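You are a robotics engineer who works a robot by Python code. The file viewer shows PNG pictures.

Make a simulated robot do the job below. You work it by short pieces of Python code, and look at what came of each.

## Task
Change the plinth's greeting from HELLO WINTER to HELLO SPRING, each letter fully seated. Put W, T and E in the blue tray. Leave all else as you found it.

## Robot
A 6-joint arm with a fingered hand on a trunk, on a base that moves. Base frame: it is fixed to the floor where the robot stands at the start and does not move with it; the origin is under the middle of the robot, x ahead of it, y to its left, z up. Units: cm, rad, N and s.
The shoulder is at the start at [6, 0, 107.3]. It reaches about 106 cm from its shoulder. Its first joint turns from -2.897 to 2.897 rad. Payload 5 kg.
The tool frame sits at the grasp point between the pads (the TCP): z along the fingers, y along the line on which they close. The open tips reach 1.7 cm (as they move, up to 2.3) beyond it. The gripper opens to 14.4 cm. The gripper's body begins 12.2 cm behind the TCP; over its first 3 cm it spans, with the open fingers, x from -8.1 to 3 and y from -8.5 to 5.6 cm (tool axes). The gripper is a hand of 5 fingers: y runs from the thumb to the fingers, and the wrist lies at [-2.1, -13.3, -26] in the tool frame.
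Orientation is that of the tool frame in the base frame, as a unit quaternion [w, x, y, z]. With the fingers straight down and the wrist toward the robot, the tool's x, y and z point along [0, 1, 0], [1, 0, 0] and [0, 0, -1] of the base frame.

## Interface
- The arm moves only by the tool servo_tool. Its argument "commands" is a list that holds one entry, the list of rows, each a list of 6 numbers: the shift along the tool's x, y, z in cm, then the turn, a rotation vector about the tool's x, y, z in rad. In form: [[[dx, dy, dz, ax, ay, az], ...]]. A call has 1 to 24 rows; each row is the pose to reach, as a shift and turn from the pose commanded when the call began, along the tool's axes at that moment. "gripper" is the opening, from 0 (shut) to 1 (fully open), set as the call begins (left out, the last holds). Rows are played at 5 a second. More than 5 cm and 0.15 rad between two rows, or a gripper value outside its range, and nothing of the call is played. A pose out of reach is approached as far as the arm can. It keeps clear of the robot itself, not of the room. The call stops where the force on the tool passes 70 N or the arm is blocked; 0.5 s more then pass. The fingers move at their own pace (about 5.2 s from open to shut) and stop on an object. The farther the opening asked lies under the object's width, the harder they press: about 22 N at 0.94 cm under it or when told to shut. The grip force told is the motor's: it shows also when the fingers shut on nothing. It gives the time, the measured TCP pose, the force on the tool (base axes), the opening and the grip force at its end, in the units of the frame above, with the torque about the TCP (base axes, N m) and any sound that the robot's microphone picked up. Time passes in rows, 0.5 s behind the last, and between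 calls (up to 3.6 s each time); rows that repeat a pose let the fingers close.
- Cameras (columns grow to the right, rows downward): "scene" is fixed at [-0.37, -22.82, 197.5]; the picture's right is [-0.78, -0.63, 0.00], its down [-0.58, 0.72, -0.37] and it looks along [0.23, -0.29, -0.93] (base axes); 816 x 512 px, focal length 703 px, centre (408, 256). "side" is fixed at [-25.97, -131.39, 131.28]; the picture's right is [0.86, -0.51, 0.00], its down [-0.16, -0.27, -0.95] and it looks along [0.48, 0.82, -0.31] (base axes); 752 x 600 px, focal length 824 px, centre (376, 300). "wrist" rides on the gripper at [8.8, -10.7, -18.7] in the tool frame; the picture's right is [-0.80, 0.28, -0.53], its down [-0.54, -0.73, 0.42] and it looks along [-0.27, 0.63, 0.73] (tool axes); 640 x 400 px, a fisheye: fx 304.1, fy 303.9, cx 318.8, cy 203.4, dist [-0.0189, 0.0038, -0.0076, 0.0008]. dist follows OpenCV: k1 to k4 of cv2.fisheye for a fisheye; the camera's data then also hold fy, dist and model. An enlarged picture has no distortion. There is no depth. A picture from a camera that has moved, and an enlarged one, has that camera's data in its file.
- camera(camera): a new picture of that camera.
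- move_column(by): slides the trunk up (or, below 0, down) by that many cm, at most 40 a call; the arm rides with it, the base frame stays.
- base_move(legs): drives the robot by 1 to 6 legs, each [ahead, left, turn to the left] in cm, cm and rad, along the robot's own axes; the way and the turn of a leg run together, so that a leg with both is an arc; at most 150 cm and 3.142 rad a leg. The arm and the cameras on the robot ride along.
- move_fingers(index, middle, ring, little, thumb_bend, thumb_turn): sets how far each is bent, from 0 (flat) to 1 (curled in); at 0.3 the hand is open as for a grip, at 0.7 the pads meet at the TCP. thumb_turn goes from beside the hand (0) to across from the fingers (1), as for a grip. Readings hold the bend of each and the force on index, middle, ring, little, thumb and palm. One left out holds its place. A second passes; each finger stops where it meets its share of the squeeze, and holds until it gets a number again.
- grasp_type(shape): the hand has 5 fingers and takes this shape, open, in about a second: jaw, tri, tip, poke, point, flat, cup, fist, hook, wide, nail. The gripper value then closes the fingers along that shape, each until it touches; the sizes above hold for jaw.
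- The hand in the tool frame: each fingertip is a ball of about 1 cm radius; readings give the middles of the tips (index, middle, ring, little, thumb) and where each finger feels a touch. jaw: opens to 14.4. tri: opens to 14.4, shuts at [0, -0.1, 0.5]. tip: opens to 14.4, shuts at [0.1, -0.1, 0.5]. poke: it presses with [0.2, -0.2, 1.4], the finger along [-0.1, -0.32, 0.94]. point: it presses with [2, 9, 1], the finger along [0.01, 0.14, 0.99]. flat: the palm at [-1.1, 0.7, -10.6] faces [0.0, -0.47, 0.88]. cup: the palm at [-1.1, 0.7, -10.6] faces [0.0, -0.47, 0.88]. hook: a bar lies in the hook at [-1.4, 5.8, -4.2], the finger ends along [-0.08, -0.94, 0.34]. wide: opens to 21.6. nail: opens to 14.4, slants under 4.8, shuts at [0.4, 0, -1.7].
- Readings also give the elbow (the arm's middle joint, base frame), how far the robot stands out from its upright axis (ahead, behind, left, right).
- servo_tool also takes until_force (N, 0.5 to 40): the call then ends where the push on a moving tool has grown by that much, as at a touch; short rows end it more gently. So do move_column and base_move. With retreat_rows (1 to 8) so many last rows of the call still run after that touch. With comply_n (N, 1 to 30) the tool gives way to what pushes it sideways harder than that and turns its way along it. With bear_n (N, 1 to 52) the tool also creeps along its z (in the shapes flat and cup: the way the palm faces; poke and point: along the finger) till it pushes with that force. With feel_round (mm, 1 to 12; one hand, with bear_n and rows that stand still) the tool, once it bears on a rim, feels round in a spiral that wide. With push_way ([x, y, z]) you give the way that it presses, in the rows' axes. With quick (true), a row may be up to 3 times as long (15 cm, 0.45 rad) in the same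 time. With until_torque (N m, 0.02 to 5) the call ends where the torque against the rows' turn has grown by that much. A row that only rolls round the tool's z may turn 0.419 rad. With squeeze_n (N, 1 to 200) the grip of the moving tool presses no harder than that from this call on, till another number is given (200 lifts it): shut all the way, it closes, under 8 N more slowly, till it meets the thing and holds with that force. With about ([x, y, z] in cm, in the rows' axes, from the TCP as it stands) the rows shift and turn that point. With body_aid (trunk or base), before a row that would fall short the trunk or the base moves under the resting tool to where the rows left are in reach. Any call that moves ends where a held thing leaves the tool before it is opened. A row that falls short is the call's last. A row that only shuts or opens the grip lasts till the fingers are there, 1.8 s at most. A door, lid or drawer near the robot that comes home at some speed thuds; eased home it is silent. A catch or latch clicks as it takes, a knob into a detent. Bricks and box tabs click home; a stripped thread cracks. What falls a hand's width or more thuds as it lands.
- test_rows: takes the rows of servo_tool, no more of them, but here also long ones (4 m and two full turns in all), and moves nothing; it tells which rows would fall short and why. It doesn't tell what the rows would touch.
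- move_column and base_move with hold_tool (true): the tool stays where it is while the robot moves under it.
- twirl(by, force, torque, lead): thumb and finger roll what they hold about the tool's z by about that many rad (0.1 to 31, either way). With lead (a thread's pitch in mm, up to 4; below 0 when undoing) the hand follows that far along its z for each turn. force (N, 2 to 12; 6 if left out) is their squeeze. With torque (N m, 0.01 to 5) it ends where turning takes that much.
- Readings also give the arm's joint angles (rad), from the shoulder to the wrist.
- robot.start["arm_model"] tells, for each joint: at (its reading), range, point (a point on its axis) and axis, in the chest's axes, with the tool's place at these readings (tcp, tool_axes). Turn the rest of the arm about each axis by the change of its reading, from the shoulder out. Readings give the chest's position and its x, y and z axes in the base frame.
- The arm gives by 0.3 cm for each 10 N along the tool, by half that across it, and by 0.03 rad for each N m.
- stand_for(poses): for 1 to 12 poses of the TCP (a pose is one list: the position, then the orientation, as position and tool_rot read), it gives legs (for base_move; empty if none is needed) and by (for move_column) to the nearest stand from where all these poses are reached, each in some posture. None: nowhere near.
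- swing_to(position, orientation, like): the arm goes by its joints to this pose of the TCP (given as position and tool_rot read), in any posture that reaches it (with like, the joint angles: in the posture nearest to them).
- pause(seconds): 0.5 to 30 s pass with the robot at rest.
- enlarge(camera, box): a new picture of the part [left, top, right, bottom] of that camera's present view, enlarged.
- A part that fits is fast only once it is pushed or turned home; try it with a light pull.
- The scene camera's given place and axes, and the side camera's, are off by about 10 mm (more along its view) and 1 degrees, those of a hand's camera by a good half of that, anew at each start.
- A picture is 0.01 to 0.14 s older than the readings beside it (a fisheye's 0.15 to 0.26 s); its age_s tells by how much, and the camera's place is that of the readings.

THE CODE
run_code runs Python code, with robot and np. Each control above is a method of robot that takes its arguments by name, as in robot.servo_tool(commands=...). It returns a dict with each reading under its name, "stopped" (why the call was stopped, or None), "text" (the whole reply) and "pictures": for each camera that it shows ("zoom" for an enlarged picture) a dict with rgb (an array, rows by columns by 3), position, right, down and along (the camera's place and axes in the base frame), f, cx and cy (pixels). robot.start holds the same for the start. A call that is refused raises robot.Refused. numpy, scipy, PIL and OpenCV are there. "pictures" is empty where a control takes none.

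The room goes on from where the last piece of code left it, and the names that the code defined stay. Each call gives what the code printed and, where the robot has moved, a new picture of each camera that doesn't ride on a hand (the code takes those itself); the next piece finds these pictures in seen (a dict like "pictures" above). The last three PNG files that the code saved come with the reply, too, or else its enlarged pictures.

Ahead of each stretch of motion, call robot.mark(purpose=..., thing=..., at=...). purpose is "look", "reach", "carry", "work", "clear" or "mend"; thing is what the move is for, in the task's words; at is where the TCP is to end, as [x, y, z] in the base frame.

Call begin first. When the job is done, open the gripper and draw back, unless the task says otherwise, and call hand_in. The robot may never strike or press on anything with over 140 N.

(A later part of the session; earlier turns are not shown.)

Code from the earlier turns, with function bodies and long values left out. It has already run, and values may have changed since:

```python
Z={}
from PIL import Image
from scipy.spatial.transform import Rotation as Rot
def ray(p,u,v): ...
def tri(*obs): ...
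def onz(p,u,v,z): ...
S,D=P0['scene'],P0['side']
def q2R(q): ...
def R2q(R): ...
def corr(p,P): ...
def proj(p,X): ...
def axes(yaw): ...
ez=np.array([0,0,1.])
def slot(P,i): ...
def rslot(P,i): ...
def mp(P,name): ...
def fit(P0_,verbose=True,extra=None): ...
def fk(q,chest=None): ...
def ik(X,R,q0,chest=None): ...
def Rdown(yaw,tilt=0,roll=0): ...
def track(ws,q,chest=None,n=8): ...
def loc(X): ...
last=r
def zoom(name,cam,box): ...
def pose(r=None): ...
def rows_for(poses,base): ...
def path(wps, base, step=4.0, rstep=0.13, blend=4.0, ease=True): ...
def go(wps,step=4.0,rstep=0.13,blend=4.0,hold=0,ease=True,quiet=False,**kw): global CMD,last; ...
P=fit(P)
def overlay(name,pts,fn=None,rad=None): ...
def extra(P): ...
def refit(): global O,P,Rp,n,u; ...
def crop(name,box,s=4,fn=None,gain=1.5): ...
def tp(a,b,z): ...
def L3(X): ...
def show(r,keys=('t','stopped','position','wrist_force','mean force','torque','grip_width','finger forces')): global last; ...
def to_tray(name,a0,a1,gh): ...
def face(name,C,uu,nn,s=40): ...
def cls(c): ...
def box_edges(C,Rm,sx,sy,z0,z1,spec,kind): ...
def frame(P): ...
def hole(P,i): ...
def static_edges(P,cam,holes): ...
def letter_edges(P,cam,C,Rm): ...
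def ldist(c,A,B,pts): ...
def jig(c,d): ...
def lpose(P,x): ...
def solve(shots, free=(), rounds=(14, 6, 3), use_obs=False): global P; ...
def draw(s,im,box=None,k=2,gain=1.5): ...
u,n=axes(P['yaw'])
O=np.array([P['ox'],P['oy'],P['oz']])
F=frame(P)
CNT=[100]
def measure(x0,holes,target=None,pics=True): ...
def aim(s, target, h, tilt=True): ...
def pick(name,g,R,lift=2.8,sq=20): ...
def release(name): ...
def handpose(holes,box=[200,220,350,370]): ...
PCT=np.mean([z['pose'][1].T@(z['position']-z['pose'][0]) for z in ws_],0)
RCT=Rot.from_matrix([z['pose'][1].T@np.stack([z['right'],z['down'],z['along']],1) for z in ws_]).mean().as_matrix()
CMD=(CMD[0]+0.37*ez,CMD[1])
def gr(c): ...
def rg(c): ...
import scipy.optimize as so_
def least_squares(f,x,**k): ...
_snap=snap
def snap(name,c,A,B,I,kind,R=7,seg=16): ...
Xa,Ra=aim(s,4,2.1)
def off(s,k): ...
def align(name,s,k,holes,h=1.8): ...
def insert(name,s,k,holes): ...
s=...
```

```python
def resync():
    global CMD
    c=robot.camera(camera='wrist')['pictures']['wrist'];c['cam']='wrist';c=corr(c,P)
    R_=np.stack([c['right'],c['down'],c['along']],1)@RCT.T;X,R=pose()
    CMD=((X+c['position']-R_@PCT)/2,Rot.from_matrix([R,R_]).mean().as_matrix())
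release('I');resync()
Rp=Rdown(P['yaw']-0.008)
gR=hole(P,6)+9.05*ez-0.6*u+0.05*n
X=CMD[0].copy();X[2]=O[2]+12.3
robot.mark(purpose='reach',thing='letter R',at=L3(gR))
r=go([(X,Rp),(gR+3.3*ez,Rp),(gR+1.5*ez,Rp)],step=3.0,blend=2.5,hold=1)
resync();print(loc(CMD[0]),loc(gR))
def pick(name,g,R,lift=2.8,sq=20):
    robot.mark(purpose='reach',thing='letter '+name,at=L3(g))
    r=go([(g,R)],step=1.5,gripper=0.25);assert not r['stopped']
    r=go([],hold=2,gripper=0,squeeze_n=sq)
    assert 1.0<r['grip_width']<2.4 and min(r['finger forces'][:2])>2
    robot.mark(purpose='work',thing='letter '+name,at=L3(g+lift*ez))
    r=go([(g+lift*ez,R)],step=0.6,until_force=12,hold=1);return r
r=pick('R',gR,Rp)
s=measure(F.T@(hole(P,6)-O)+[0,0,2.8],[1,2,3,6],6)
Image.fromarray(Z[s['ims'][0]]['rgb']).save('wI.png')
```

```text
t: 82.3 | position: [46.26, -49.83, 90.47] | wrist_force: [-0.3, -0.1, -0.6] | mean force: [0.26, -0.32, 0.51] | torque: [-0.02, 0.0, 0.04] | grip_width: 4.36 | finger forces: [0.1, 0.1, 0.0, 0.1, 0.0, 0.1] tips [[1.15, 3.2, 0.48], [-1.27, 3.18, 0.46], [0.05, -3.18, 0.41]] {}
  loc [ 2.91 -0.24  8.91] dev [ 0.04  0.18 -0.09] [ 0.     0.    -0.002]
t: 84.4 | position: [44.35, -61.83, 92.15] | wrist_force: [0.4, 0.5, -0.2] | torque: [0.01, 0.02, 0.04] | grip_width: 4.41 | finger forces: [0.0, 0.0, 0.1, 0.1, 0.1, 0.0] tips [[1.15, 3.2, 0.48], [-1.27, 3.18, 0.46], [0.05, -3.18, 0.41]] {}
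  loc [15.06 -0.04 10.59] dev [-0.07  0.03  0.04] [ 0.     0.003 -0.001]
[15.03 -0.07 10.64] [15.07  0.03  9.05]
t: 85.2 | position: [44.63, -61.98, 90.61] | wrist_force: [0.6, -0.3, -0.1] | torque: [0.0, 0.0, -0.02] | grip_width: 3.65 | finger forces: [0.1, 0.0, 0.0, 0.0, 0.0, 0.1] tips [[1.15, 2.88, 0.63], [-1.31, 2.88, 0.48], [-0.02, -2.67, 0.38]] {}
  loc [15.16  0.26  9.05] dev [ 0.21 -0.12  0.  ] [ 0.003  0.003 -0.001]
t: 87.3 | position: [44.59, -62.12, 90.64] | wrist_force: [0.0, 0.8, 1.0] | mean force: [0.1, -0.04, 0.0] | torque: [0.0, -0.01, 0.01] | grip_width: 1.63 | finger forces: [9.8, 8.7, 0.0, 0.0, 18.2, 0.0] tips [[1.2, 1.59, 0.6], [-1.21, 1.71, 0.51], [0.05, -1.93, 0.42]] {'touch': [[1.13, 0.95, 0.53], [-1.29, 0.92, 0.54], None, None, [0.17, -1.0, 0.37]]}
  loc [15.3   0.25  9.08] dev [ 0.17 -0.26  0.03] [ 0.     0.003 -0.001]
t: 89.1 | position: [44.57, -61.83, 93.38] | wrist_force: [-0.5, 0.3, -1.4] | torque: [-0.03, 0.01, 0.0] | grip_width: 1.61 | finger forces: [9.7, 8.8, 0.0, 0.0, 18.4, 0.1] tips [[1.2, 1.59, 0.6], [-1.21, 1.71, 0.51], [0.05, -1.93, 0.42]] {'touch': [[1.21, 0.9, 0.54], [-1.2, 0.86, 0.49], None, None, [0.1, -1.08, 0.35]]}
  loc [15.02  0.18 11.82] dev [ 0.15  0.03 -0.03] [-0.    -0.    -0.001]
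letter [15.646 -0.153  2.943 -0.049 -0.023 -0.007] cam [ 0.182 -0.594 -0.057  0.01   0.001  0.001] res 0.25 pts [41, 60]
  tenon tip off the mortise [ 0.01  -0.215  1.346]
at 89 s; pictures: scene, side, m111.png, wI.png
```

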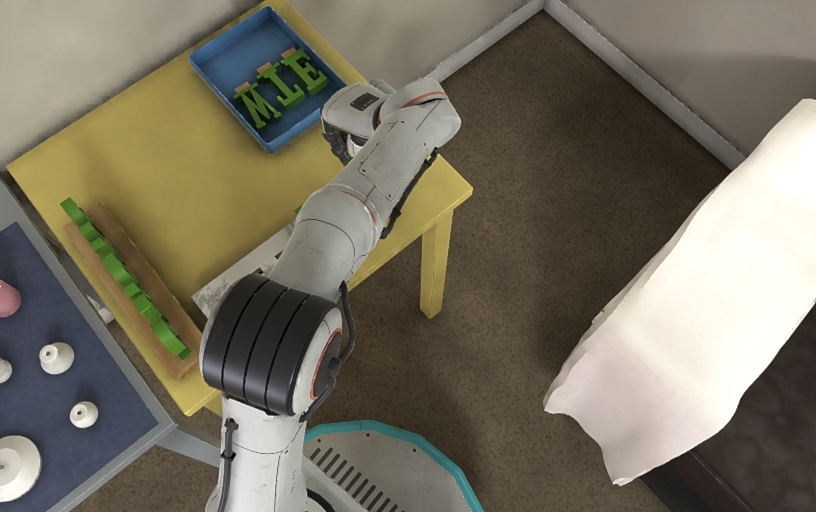

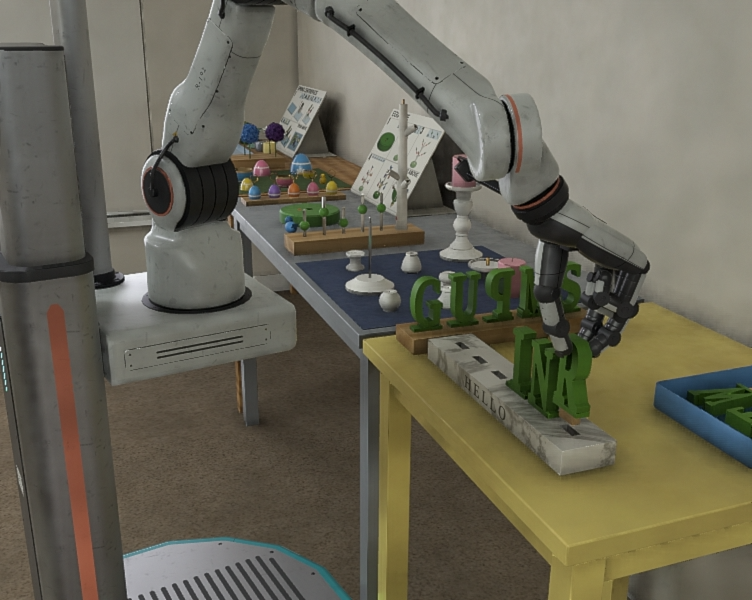

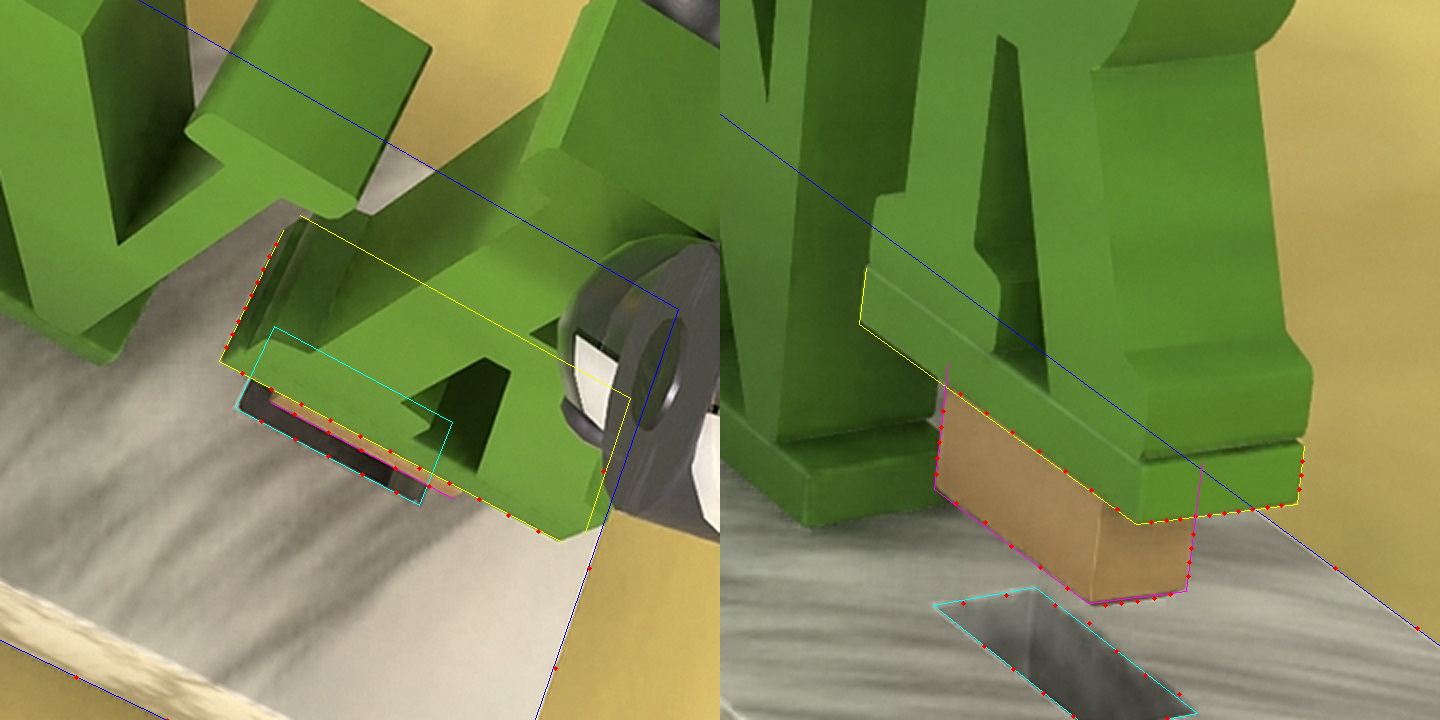

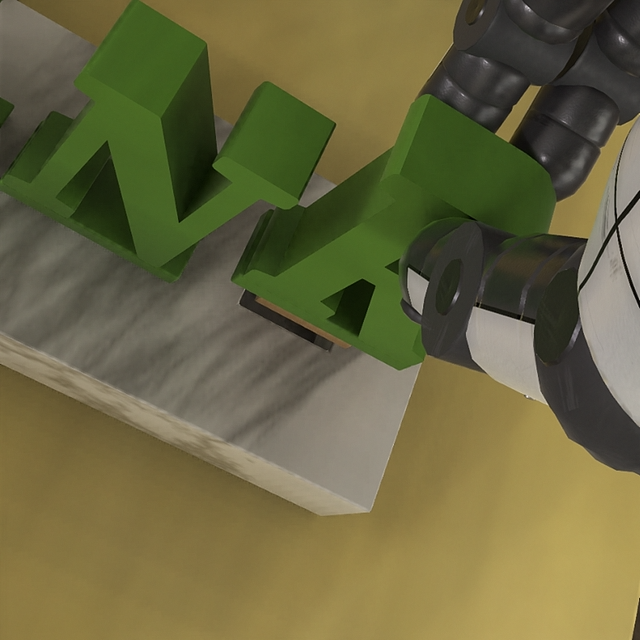

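```python
s['x'][4]=-0.01
Xa,Ra=aim(s,3,2.1)
robot.mark(purpose='carry',thing='letter R',at=L3(Xa-2.1*ez))
r=go([(CMD[0]+5*n+1.3*ez,Ra),(Xa+5*n+2.0*ez-0.4*u,Ra),(Xa+0.7*ez,Ra),(Xa,Ra)],step=2.2,blend=2.4,hold=3)
s=measure(F.T@(hole(P,3)-O)+[0,0,2.1],[1,2,3],3)
```

```text
t: 93.0 | position: [47.4, -43.39, 92.58] | wrist_force: [-0.5, -0.1, -0.4] | mean force: [-0.11, -0.3, -1.09] | torque: [-0.03, 0.0, 0.02] | grip_width: 1.61 | finger forces: [9.5, 8.8, 0.0, 0.1, 18.4, 0.0] tips [[1.2, 1.59, 0.6], [-1.21, 1.71, 0.51], [0.05, -1.93, 0.42]] {'touch': [[1.24, 0.9, 0.5], [-1.27, 0.89, 0.53], None, None, [0.12, -0.99, 0.32]]}
  loc [-3.63 -0.23 11.02] dev [0.05 0.05 0.  ] [0.003 0.004 0.004]
letter [-3.363 -0.044  2.079  0.004 -0.004 -0.   ] cam [ 0.106 -0.016  0.01  -0.    -0.001  0.001] res 0.16 pts [65, 60]
  tenon tip off the mortise [-0.274 -0.021  0.479]
at 93 s; pictures: scene, side, m112.png
```

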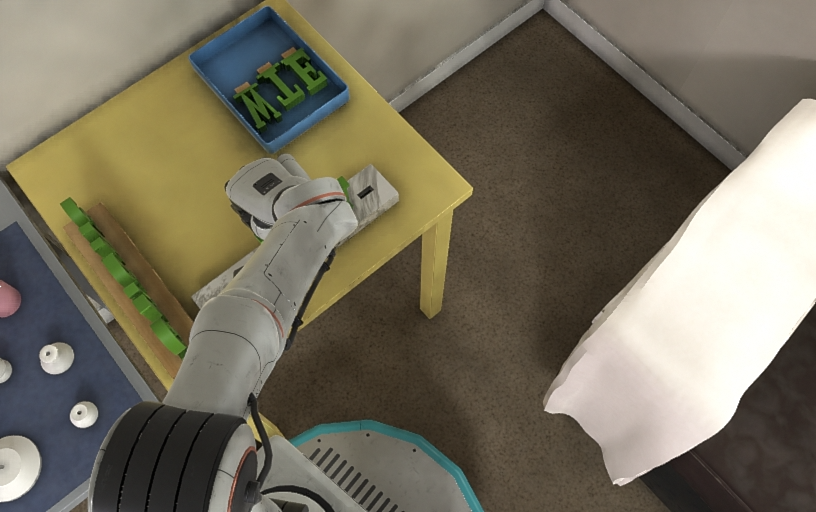

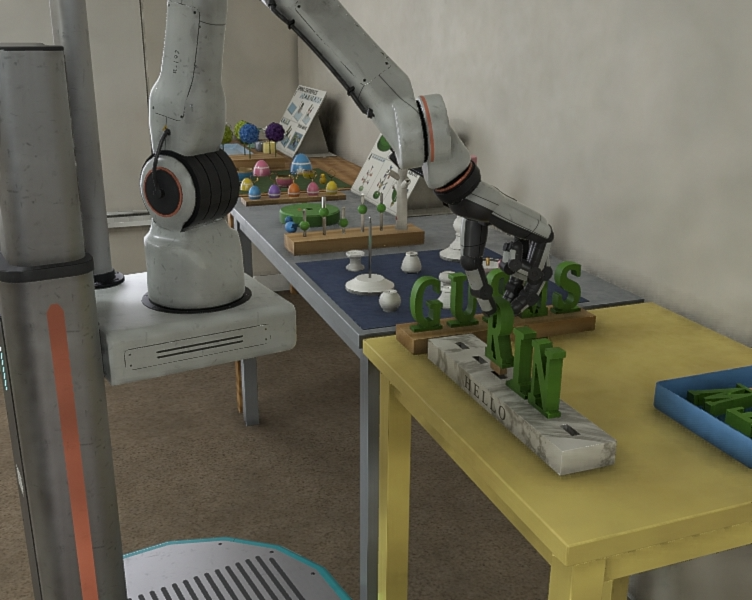

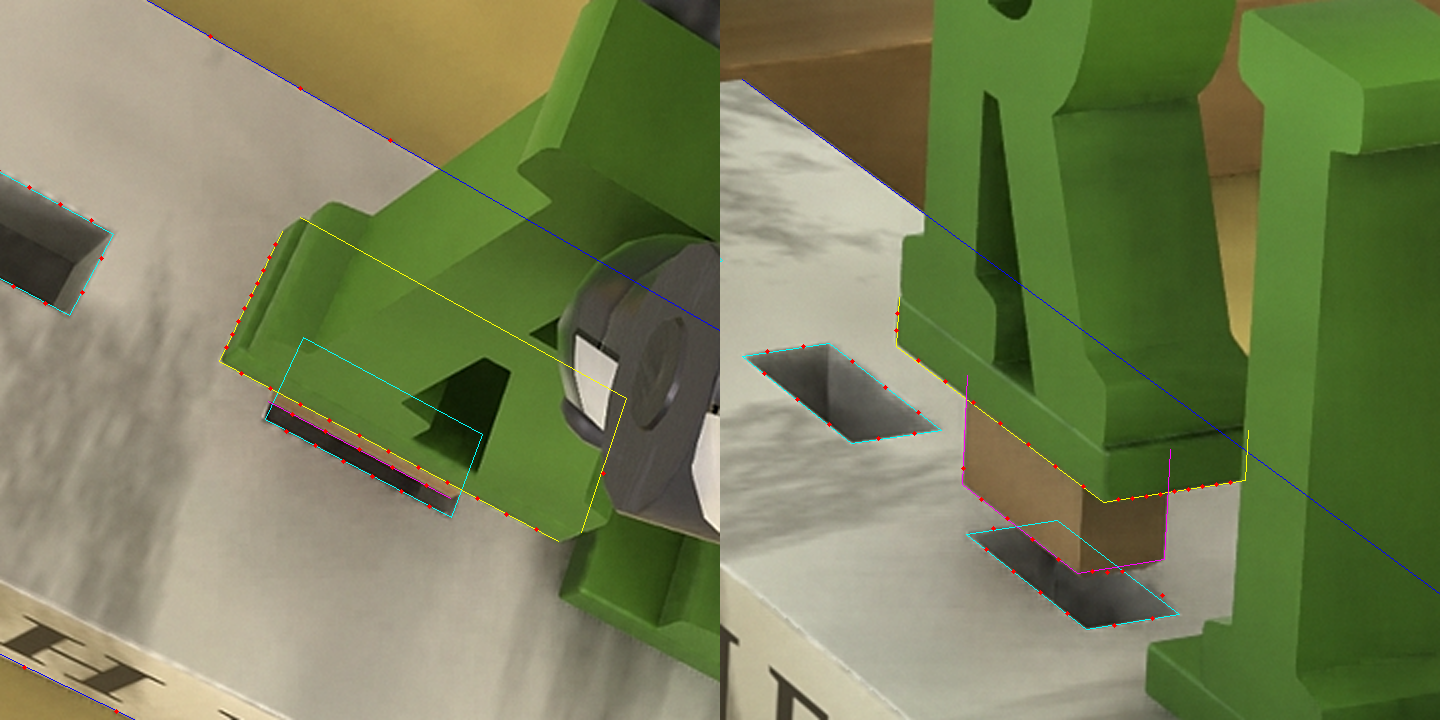

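```python
s['x'][3:]=0
s=insert('R',s,3,[1,2])
```

```text
t: 96.0 | stopped: stopped in row 11: the force on the tool changed by as much as was asked; the commanded pose now lies on the row's line, as far along as the tool got | position: [47.46, -43.81, 90.57] | wrist_force: [0.2, 0.2, 1.7] | torque: [0.02, 0.02, 0.0] | grip_width: 1.61 | finger forces: [10.1, 8.8, 0.0, 0.0, 19.0, 0.0] tips [[1.2, 1.59, 0.6], [-1.21, 1.71, 0.51], [0.05, -1.93, 0.42]] {'touch': [[1.22, 0.9, 0.44], [-1.21, 0.88, 0.49], None, None, [0.07, -0.97, 0.41]], 'stopped in row 11': "the force on the tool changed by as much as was asked; the commanded pose now lies on the row's line, as far along as the tool got"}
  loc [-3.23 -0.09  9.01] dev [0. 0. 0.] [0. 0. 0.]
letter [-3.086  0.023  0.065 -0.004  0.008 -0.001] cam [ 0.103  0.138 -0.074  0.002 -0.     0.   ] res 0.18 pts [55, 36]
  tenon tip off the mortise [-0.016  0.032 -1.535]
at 96 s; pictures: scene, side, m113.png
```

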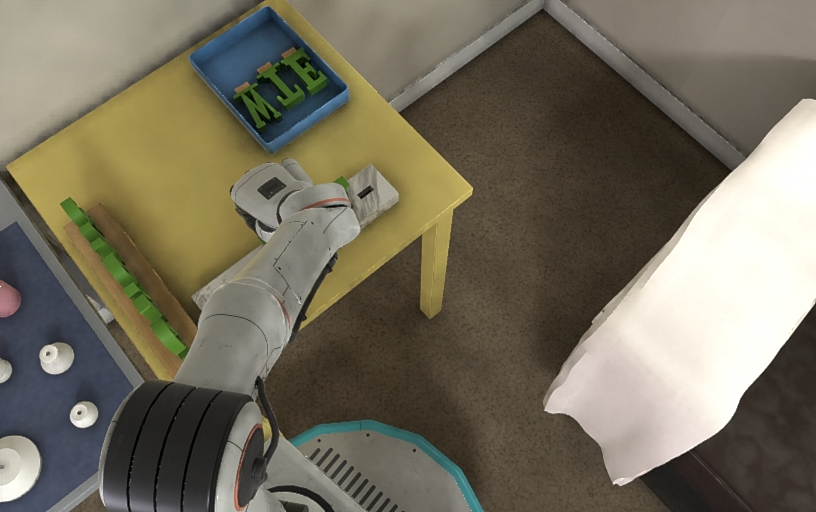

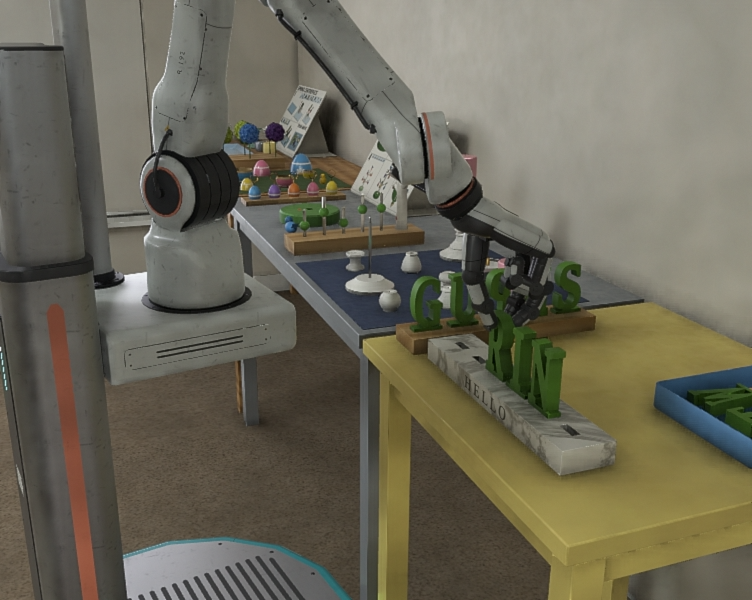

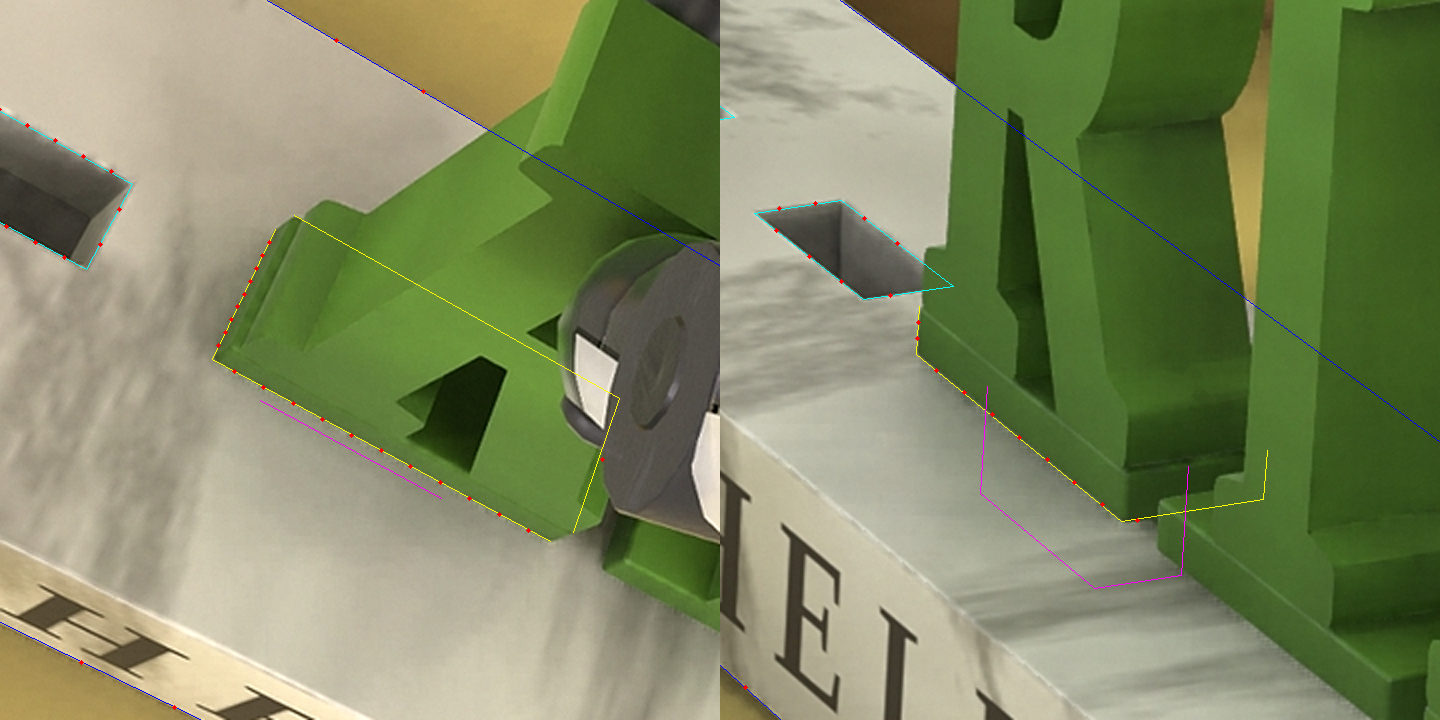

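```python
release('R');resync()
ru,rn=axes(P['ryaw']+np.pi/2)
RP=Rdown(P['ryaw']-np.pi/2-0.005)
gP=rslot(P,3)+0.3*ru+9.1*ez
X=CMD[0].copy();X[2]=O[2]+14
wps=[(X,CMD[1]),(gP+6.5*ez,RP),(gP+3*ez,RP)]
t=robot.test_rows(commands=[rows_for(path(wps,CMD),CMD)])['text'];print(t[:60]);assert 'every row' in t
robot.mark(purpose='reach',thing='letter P',at=L3(gP))
r=go(wps,hold=2);print(r['joint angles'])
resync();print(CMD[0]-gP)
def rackcheck(i,tops):
    CNT[0]+=1;a,b='w%d'%CNT[0],'d%d'%CNT[0]
    zoom(a,'wrist',[190,210,370,390]);q=proj(corr(D,P),rslot(P,i)+7*ez);zoom(b,'side',[q[0]-63,q[1]-55,q[0]+63,q[1]+45])
    pts=[mp(P,'g%d:%s'%(j,q)) for j in range(1,6) for q in ('bFL','bFR','bBL','bBR')]+[rslot(P,i)+ru*a_+ez*h_+rn*s_*P['ft']/2 for a_,h_ in tops for s_ in(-1,1)]
    pts+=[mp(P,'rk:t%sL'%f)*t+mp(P,'rk:t%sR'%f)*(1-t) for t in np.linspace(0,1,20) for f in 'FB']
    overlay(a,pts);X,R=CMD;overlay(b,[X+R@np.array(t) for t in last['fingertips']],rad=1);return a,b
a,b=rackcheck(3,[(2.3,9.3)])
```

```text
t: 97.8 | position: [47.42, -43.78, 90.52] | wrist_force: [-0.4, 0.1, 0.0] | mean force: [0.13, 0.18, 0.38] | torque: [0.0, -0.03, 0.0] | grip_width: 4.43 | finger forces: [0.0, 0.0, 0.1, 0.0, 0.0, 0.0] tips [[1.18, 3.23, 0.58], [-1.17, 3.06, 0.51], [0.04, -3.27, 0.42]] {}
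  loc [-3.25 -0.14  8.96] dev [-0.04  0.03 -0.05] [0. 0. 0.]
every row is in reach
fingertips at the last pose, as now be
t: 102.9 | position: [64.36, -22.86, 92.86] | wrist_force: [1.4, 0.6, -0.1] | mean force: [0.08, 0.2, -0.02] | torque: [0.02, -0.01, -0.03] | grip_width: 4.44 | finger forces: [0.0, 0.0, 0.0, 0.0, 0.0, 0.0] tips [[1.18, 3.23, 0.58], [-1.17, 3.06, 0.51], [0.04, -3.27, 0.42]] {}
  loc [-26.79  12.93  11.3 ] dev [ 0.12  0.2  -0.04] [-0.002  0.004 -0.002]
[-0.007, 0.339, 0.0, 1.845, -1.094, 1.408, 1.696]
[0.12897805 0.14150902 2.9943396 ]
at 103 s; pictures: scene, side, w114.png, d114.png
```

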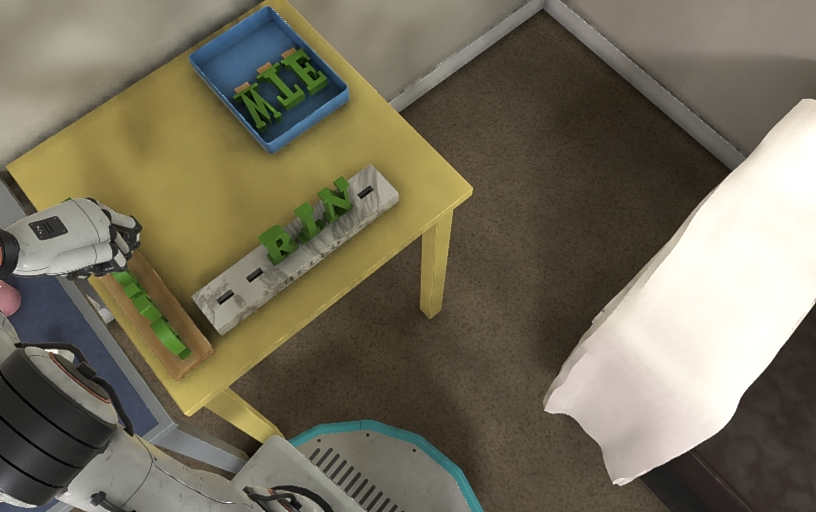

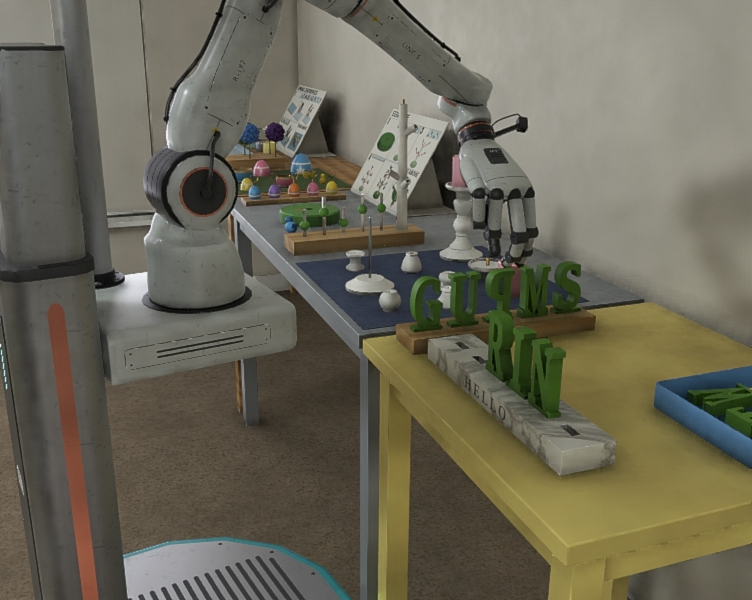

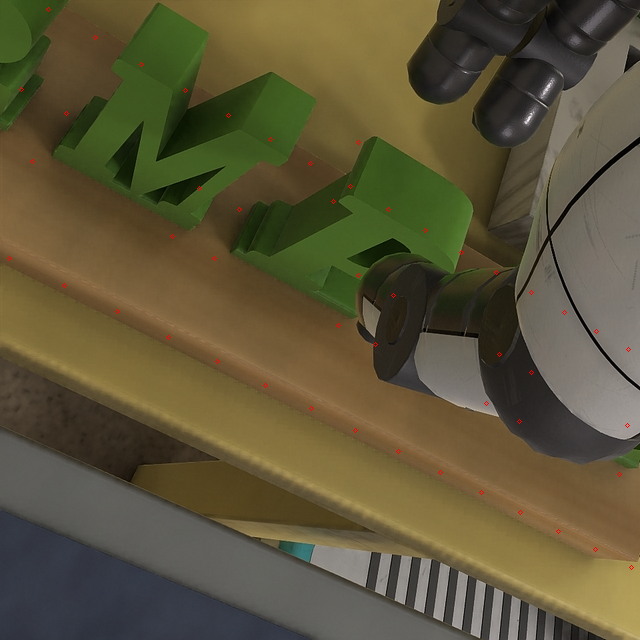

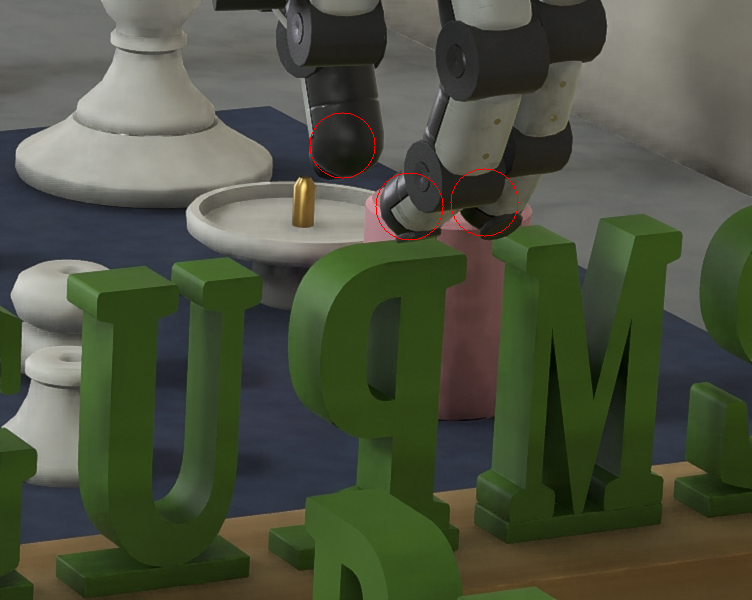

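```python
def rack_off(a,i,back,others=()):
    ru,rn=axes(P['ryaw']+np.pi/2);Rm=np.stack([-ru,-rn,ez] if back else [ru,rn,ez],1)
    c0=corr(Z[a],P);E=[]
    for j in (i,)+tuple(others): E+=box_edges(rslot(P,j)+0.05*ez,Rm,P['fl'],P['ft'],0,P['fh'],['bFL-bFR','bFL-bBL'],'green')
    v=np.zeros(3)
    def cam(v):
        Rz=Rot.from_rotvec([0,0,v[2]]).as_matrix();C=rslot(P,i)
        return jig(c0,np.r_[C+Rz@(c0['position']-C)-c0['position']+[v[0],v[1],0],0,0,v[2]])
    for R_ in (22,10,4):
        M=[snap(a,cam(v),*e,R=R_) for e in E]
        f=lambda v:np.concatenate([ldist(cam(v),e[0],e[1],p) for e,p in zip(E,M) if p]+[[v[2]/0.01]])
        v=so_.least_squares(f,v,loss='soft_l1').x
    c=cam(v);R_=np.stack([c['right'],c['down'],c['along']],1)@RCT.T;X=c['position']-R_@PCT
    print('shift',v.round(3),'TCP in letter frame',(Rm.T@(X-rslot(P,i))).round(2),'believed',(Rm.T@(CMD[0]-rslot(P,i))).round(2))
    E2=E+box_edges(rslot(P,i),Rm,4.6,P['ft'],0,9.3,['tFL-tFR','tFR-tBR','tBR-tBL','tBL-tFL'],'hole')
    Image.fromarray(draw(dict(draw={a:(c,E2,M+[[]]*4)}),a,(0,0,560,440),2)).save('ro.png')
    return X,R_
Xs,Rs=rack_off(a,3,True,(4,))
```

```text
shift [0.452 0.328 0.002] TCP in letter frame [-0.81 -0.51 12.12] believed [-0.4  -0.16 12.09]
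at 103 s; pictures: ro.png
```

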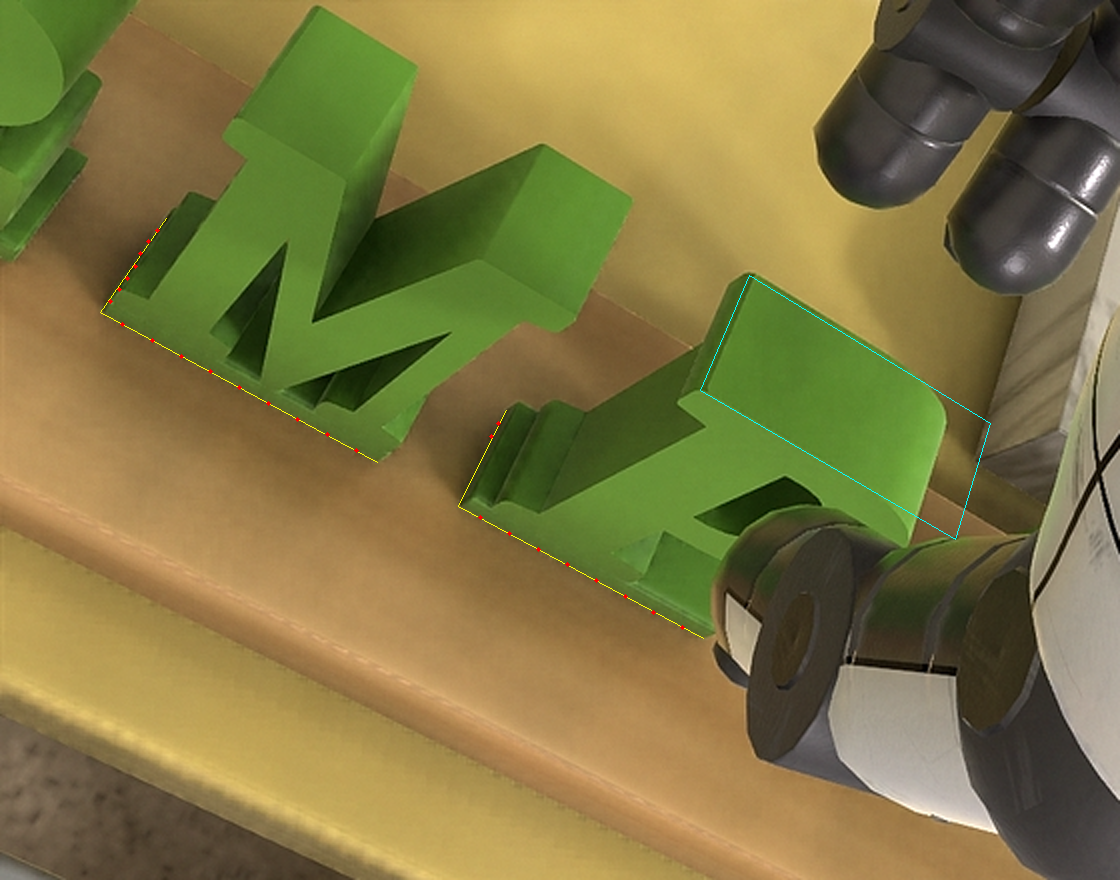

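```python
CMD=(np.r_[Xs[:2],CMD[0][2]],CMD[1])
r=pick('P',gP,RP,lift=3.0)
CNT[0]+=1;a,b='w%d'%CNT[0],'d%d'%CNT[0]
zoom(a,'wrist',[200,220,350,370]);zoom(b,'side',[440,230,566,330])
```

```text
t: 104.2 | position: [63.7, -23.38, 89.99] | wrist_force: [0.4, 0.5, 0.2] | torque: [-0.05, 0.01, 0.0] | grip_width: 3.61 | finger forces: [0.0, 0.1, 0.0, 0.1, 0.1, 0.0] tips [[1.21, 2.47, 0.52], [-1.29, 2.58, 0.42], [-0.04, -2.39, 0.36]] {}
  loc [-26.16  12.37   8.43] dev [-0.54 -0.32  0.09] [-0.002  0.004 -0.002]
t: 106.1 | position: [63.79, -23.45, 89.86] | wrist_force: [0.1, -0.2, -0.5] | mean force: [0.24, 0.06, 0.39] | torque: [-0.01, 0.02, 0.03] | grip_width: 1.34 | finger forces: [10.7, 9.1, 0.1, 0.0, 19.8, 0.0] tips [[1.22, 1.44, 0.57], [-1.29, 1.63, 0.59], [0.01, -1.93, 0.38]] {'touch': [[1.22, 0.86, 0.6], [-1.27, 0.84, 0.57], None, None, [0.03, -1.1, 0.36]]}
  loc [-26.11  12.47   8.3 ] dev [-0.45 -0.39 -0.04] [-0.002  0.004 -0.002]
t: 108.0 | position: [63.67, -23.46, 92.96] | wrist_force: [-0.1, 0.2, -0.2] | torque: [0.0, -0.01, -0.03] | grip_width: 1.32 | finger forces: [10.5, 8.7, 0.0, 0.1, 19.3, 0.0] tips [[1.22, 1.44, 0.57], [-1.32, 1.58, 0.56], [-0.07, -1.97, 0.43]] {'touch': [[1.2, 0.73, 0.52], [-1.32, 0.9, 0.52], None, None, [0.04, -1.16, 0.37]]}
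  loc [-26.07  12.35  11.4 ] dev [-0.57 -0.4   0.06] [-0.002  0.004 -0.002]
at 108 s; pictures: scene, side, 156_zoom.png, 157_zoom.png
```

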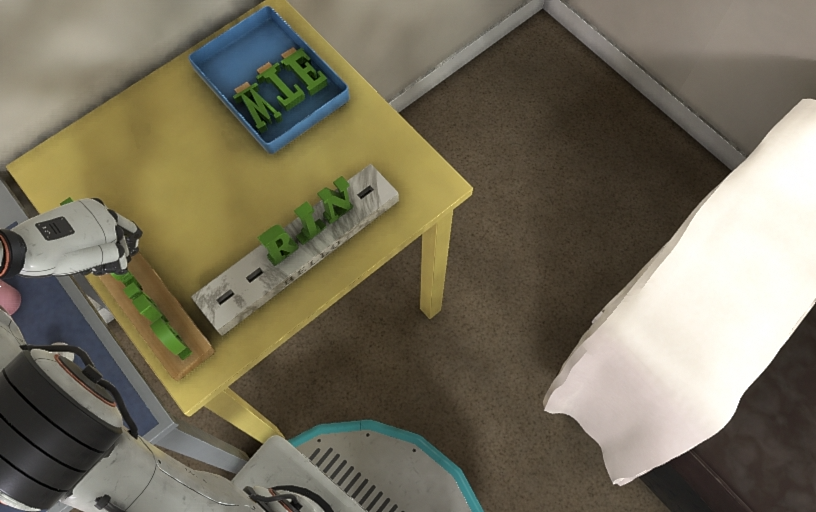

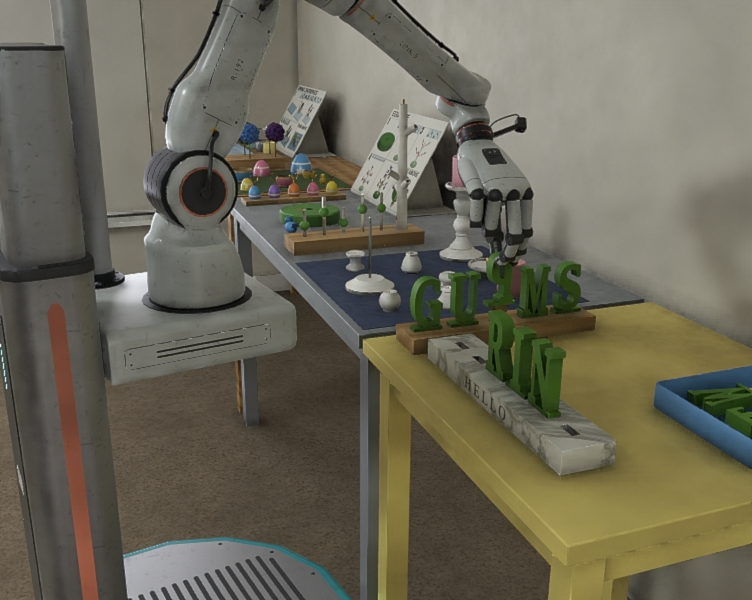

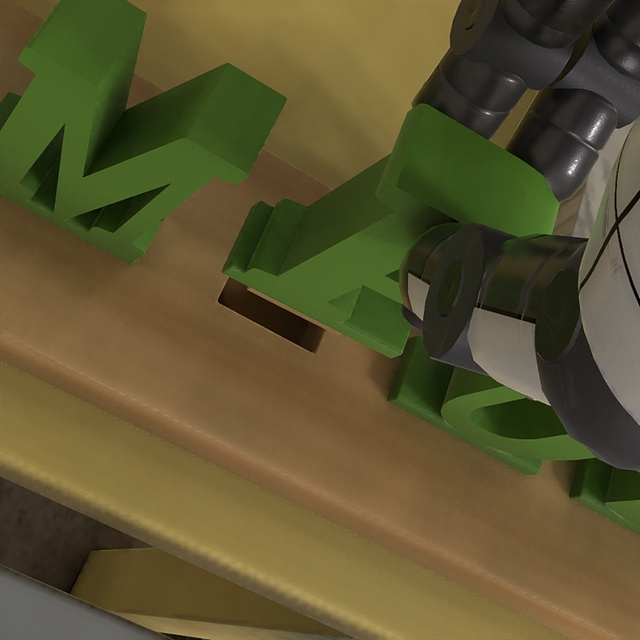

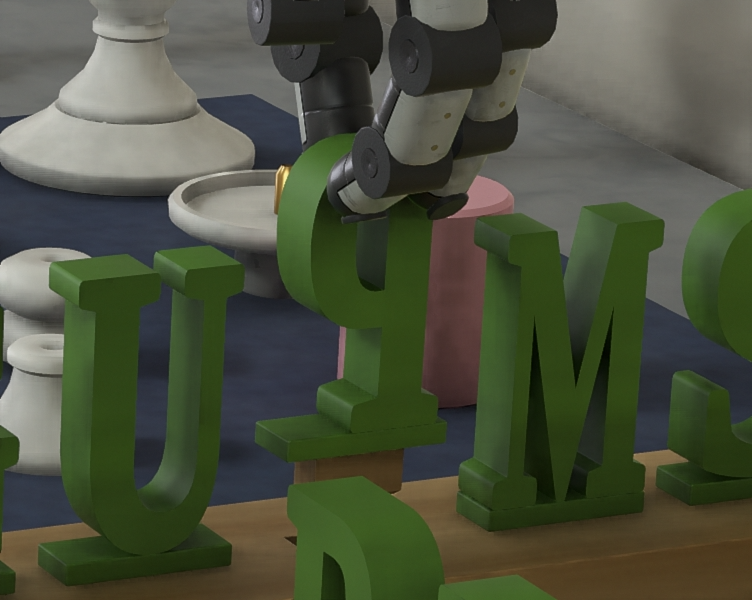

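```python
def inhand(a,gh,x0):
    # held letter's pose in the tool frame, from the wrist picture and the thumb's touch
    c=dict(Z[a]);c['position']=PCT;c['right'],c['down'],c['along']=RCT.T
    B=np.diag([-1.,1,-1]);yt=last['fingertips'][4][1]+0.86+P['ft']/2
    def mk(v):
        C=np.array([v[0],v[1],gh]);up=np.array([x0,yt,0.45])-C;up/=np.linalg.norm(up)
        ax=np.array([-np.cos(v[2]),np.sin(v[2]),0]);ax-=up*(ax@up);ax/=np.linalg.norm(ax)
        return C,np.stack([ax,np.cross(up,ax),up],1)
    ed=lambda v:box_edges(*mk(v),P['fl'],P['ft'],0,P['fh'],['bFL-bFR','bFL-bBL'],'green')
    v=np.array([x0,yt,0.])
    for R_ in (18,8,4):
        M=[snap(a,c,*e,R=R_) for e in ed(v)]
        v=so_.least_squares(lambda v:np.concatenate([ldist(c,e[0],e[1],p) for e,p in zip(ed(v),M) if p]+[(v-[x0,yt,0])/[1,1,.1]]),v,loss='soft_l1').x
    print('in hand',v.round(3),'top',x0,round(yt,2),[len(m) for m in M]);return mk(v)
def over(C,Rm,k,h):
    R=F@Rm.T;return hole(P,k)+h*ez-R@C-0.12*n,R
C,Rm=inhand(a,9.05,-0.3)
resync();Xa,Ra=over(C,Rm,2,2.2);print(loc(Xa),Rot.from_matrix(Rdown(P['yaw']).T@Ra).as_rotvec().round(3))
wps=[(CMD[0]+6*u+1.5*ez,CMD[1]),(Xa+5.5*n+1.8*ez-0.5*u,Ra),(Xa+0.7*ez,Ra),(Xa,Ra)]
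t=robot.test_rows(commands=[rows_for(wps,CMD)])['text'];print(t[:60]);assert 'every row' in t
robot.mark(purpose='carry',thing='letter P',at=L3(Xa-2.2*ez))
r=go(wps,step=2.5,rstep=0.14,blend=2.7,hold=3)
s=measure(F.T@(hole(P,2)-O)+[0,0,2.2],[1,2],2)
```

```text
in hand [-0.145 -0.166  0.036] top -0.3 -0.13 [11, 9]
[-9.64 -0.   11.25] [-0.004 -0.018  0.036]
every row is in reach
fingertips at the last pose, as now be
t: 113.4 | position: [48.57, -37.25, 92.84] | wrist_force: [-0.2, -0.3, -0.2] | mean force: [-0.04, 0.09, -0.62] | torque: [0.0, -0.03, 0.01] | grip_width: 1.31 | finger forces: [11.0, 8.2, 0.0, 0.1, 19.2, 0.0] tips [[1.22, 1.63, 0.6], [-1.26, 1.61, 0.42], [0.16, -1.94, 0.39]] {'touch': [[1.18, 0.76, 0.61], [-1.3, 0.83, 0.44], None, None, [0.11, -1.2, 0.44]]}
  loc [-9.88 -0.14 11.28] dev [-0.09  0.26  0.04] [ 0.007 -0.001  0.01 ]
letter [-9.598 -0.209  2.106 -0.034 -0.036 -0.046] cam [ 0.145  0.088 -0.076  0.002 -0.    -0.   ] res 0.25 pts [58, 34]
  tenon tip off the mortise [-0.206 -0.248  0.508]
at 113 s; pictures: scene, side, m116.png
```

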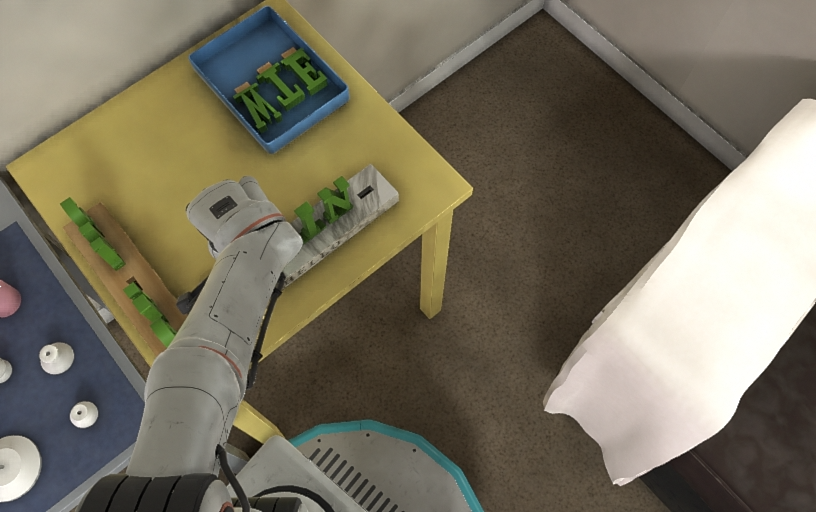

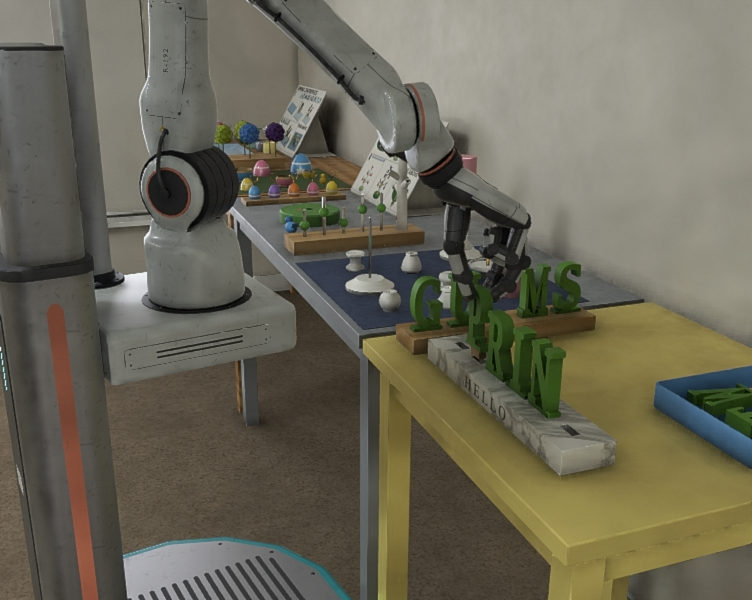

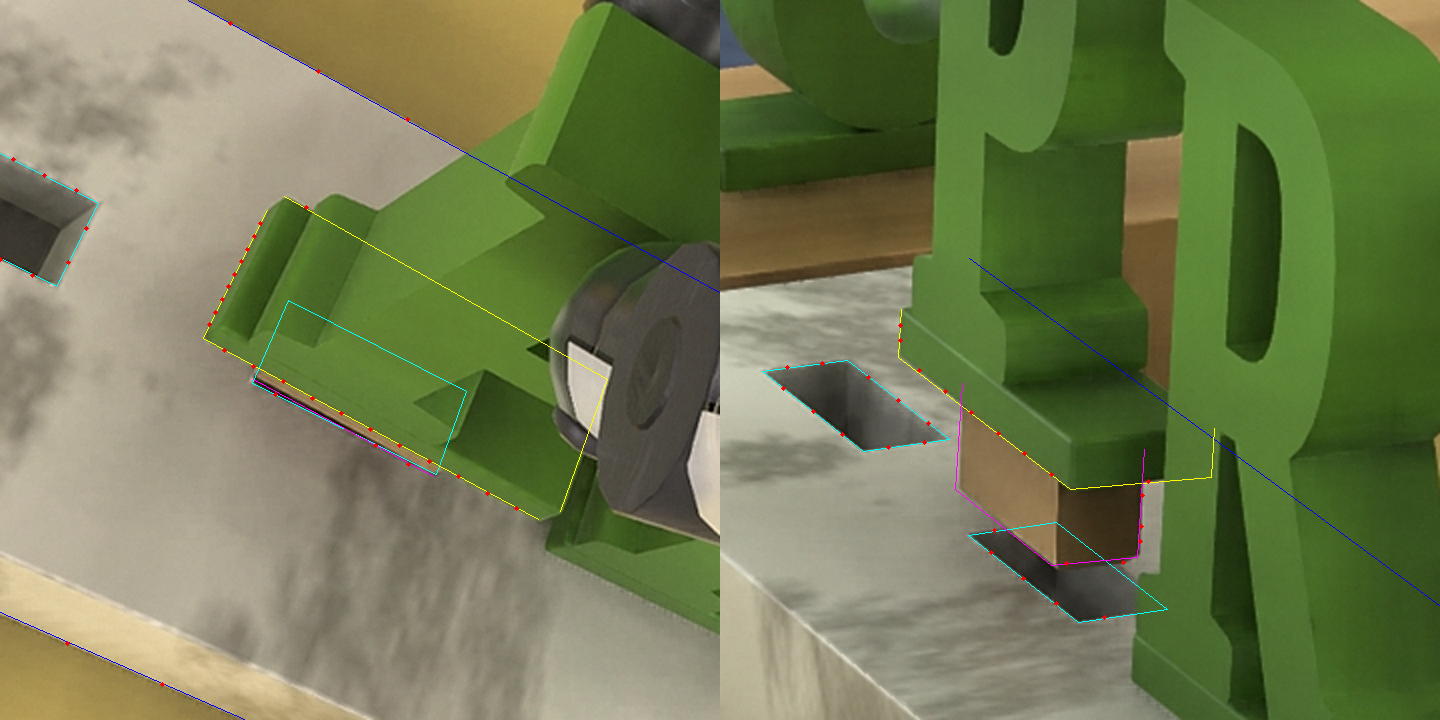

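```python
s['x'][3:]=[-0.018,-0.022,-0.042]
s=align('P',s,2,[1,2],h=1.85)
```

```text
t: 114.4 | position: [48.59, -37.79, 92.53] | wrist_force: [0.2, 0.7, -0.8] | torque: [-0.01, -0.02, -0.02] | grip_width: 1.31 | finger forces: [10.9, 8.3, 0.0, 0.0, 19.1, 0.0] tips [[1.22, 1.63, 0.6], [-1.26, 1.61, 0.42], [0.16, -1.94, 0.39]] {'touch': [[1.24, 0.81, 0.54], [-1.23, 0.77, 0.45], None, None, [0.15, -1.25, 0.39]]}
  loc [-9.35 -0.02 10.97] dev [-0.01  0.18 -0.02] [0.001 0.002 0.003]
letter [-9.302  0.054  1.84  -0.165 -0.017 -0.017] cam [ 0.117  0.083 -0.111  0.005 -0.    -0.004] res 0.25 pts [59, 33]
  tenon tip off the mortise [ 0.058 -0.193  0.262]
at 114 s; pictures: scene, side, m117.png
```

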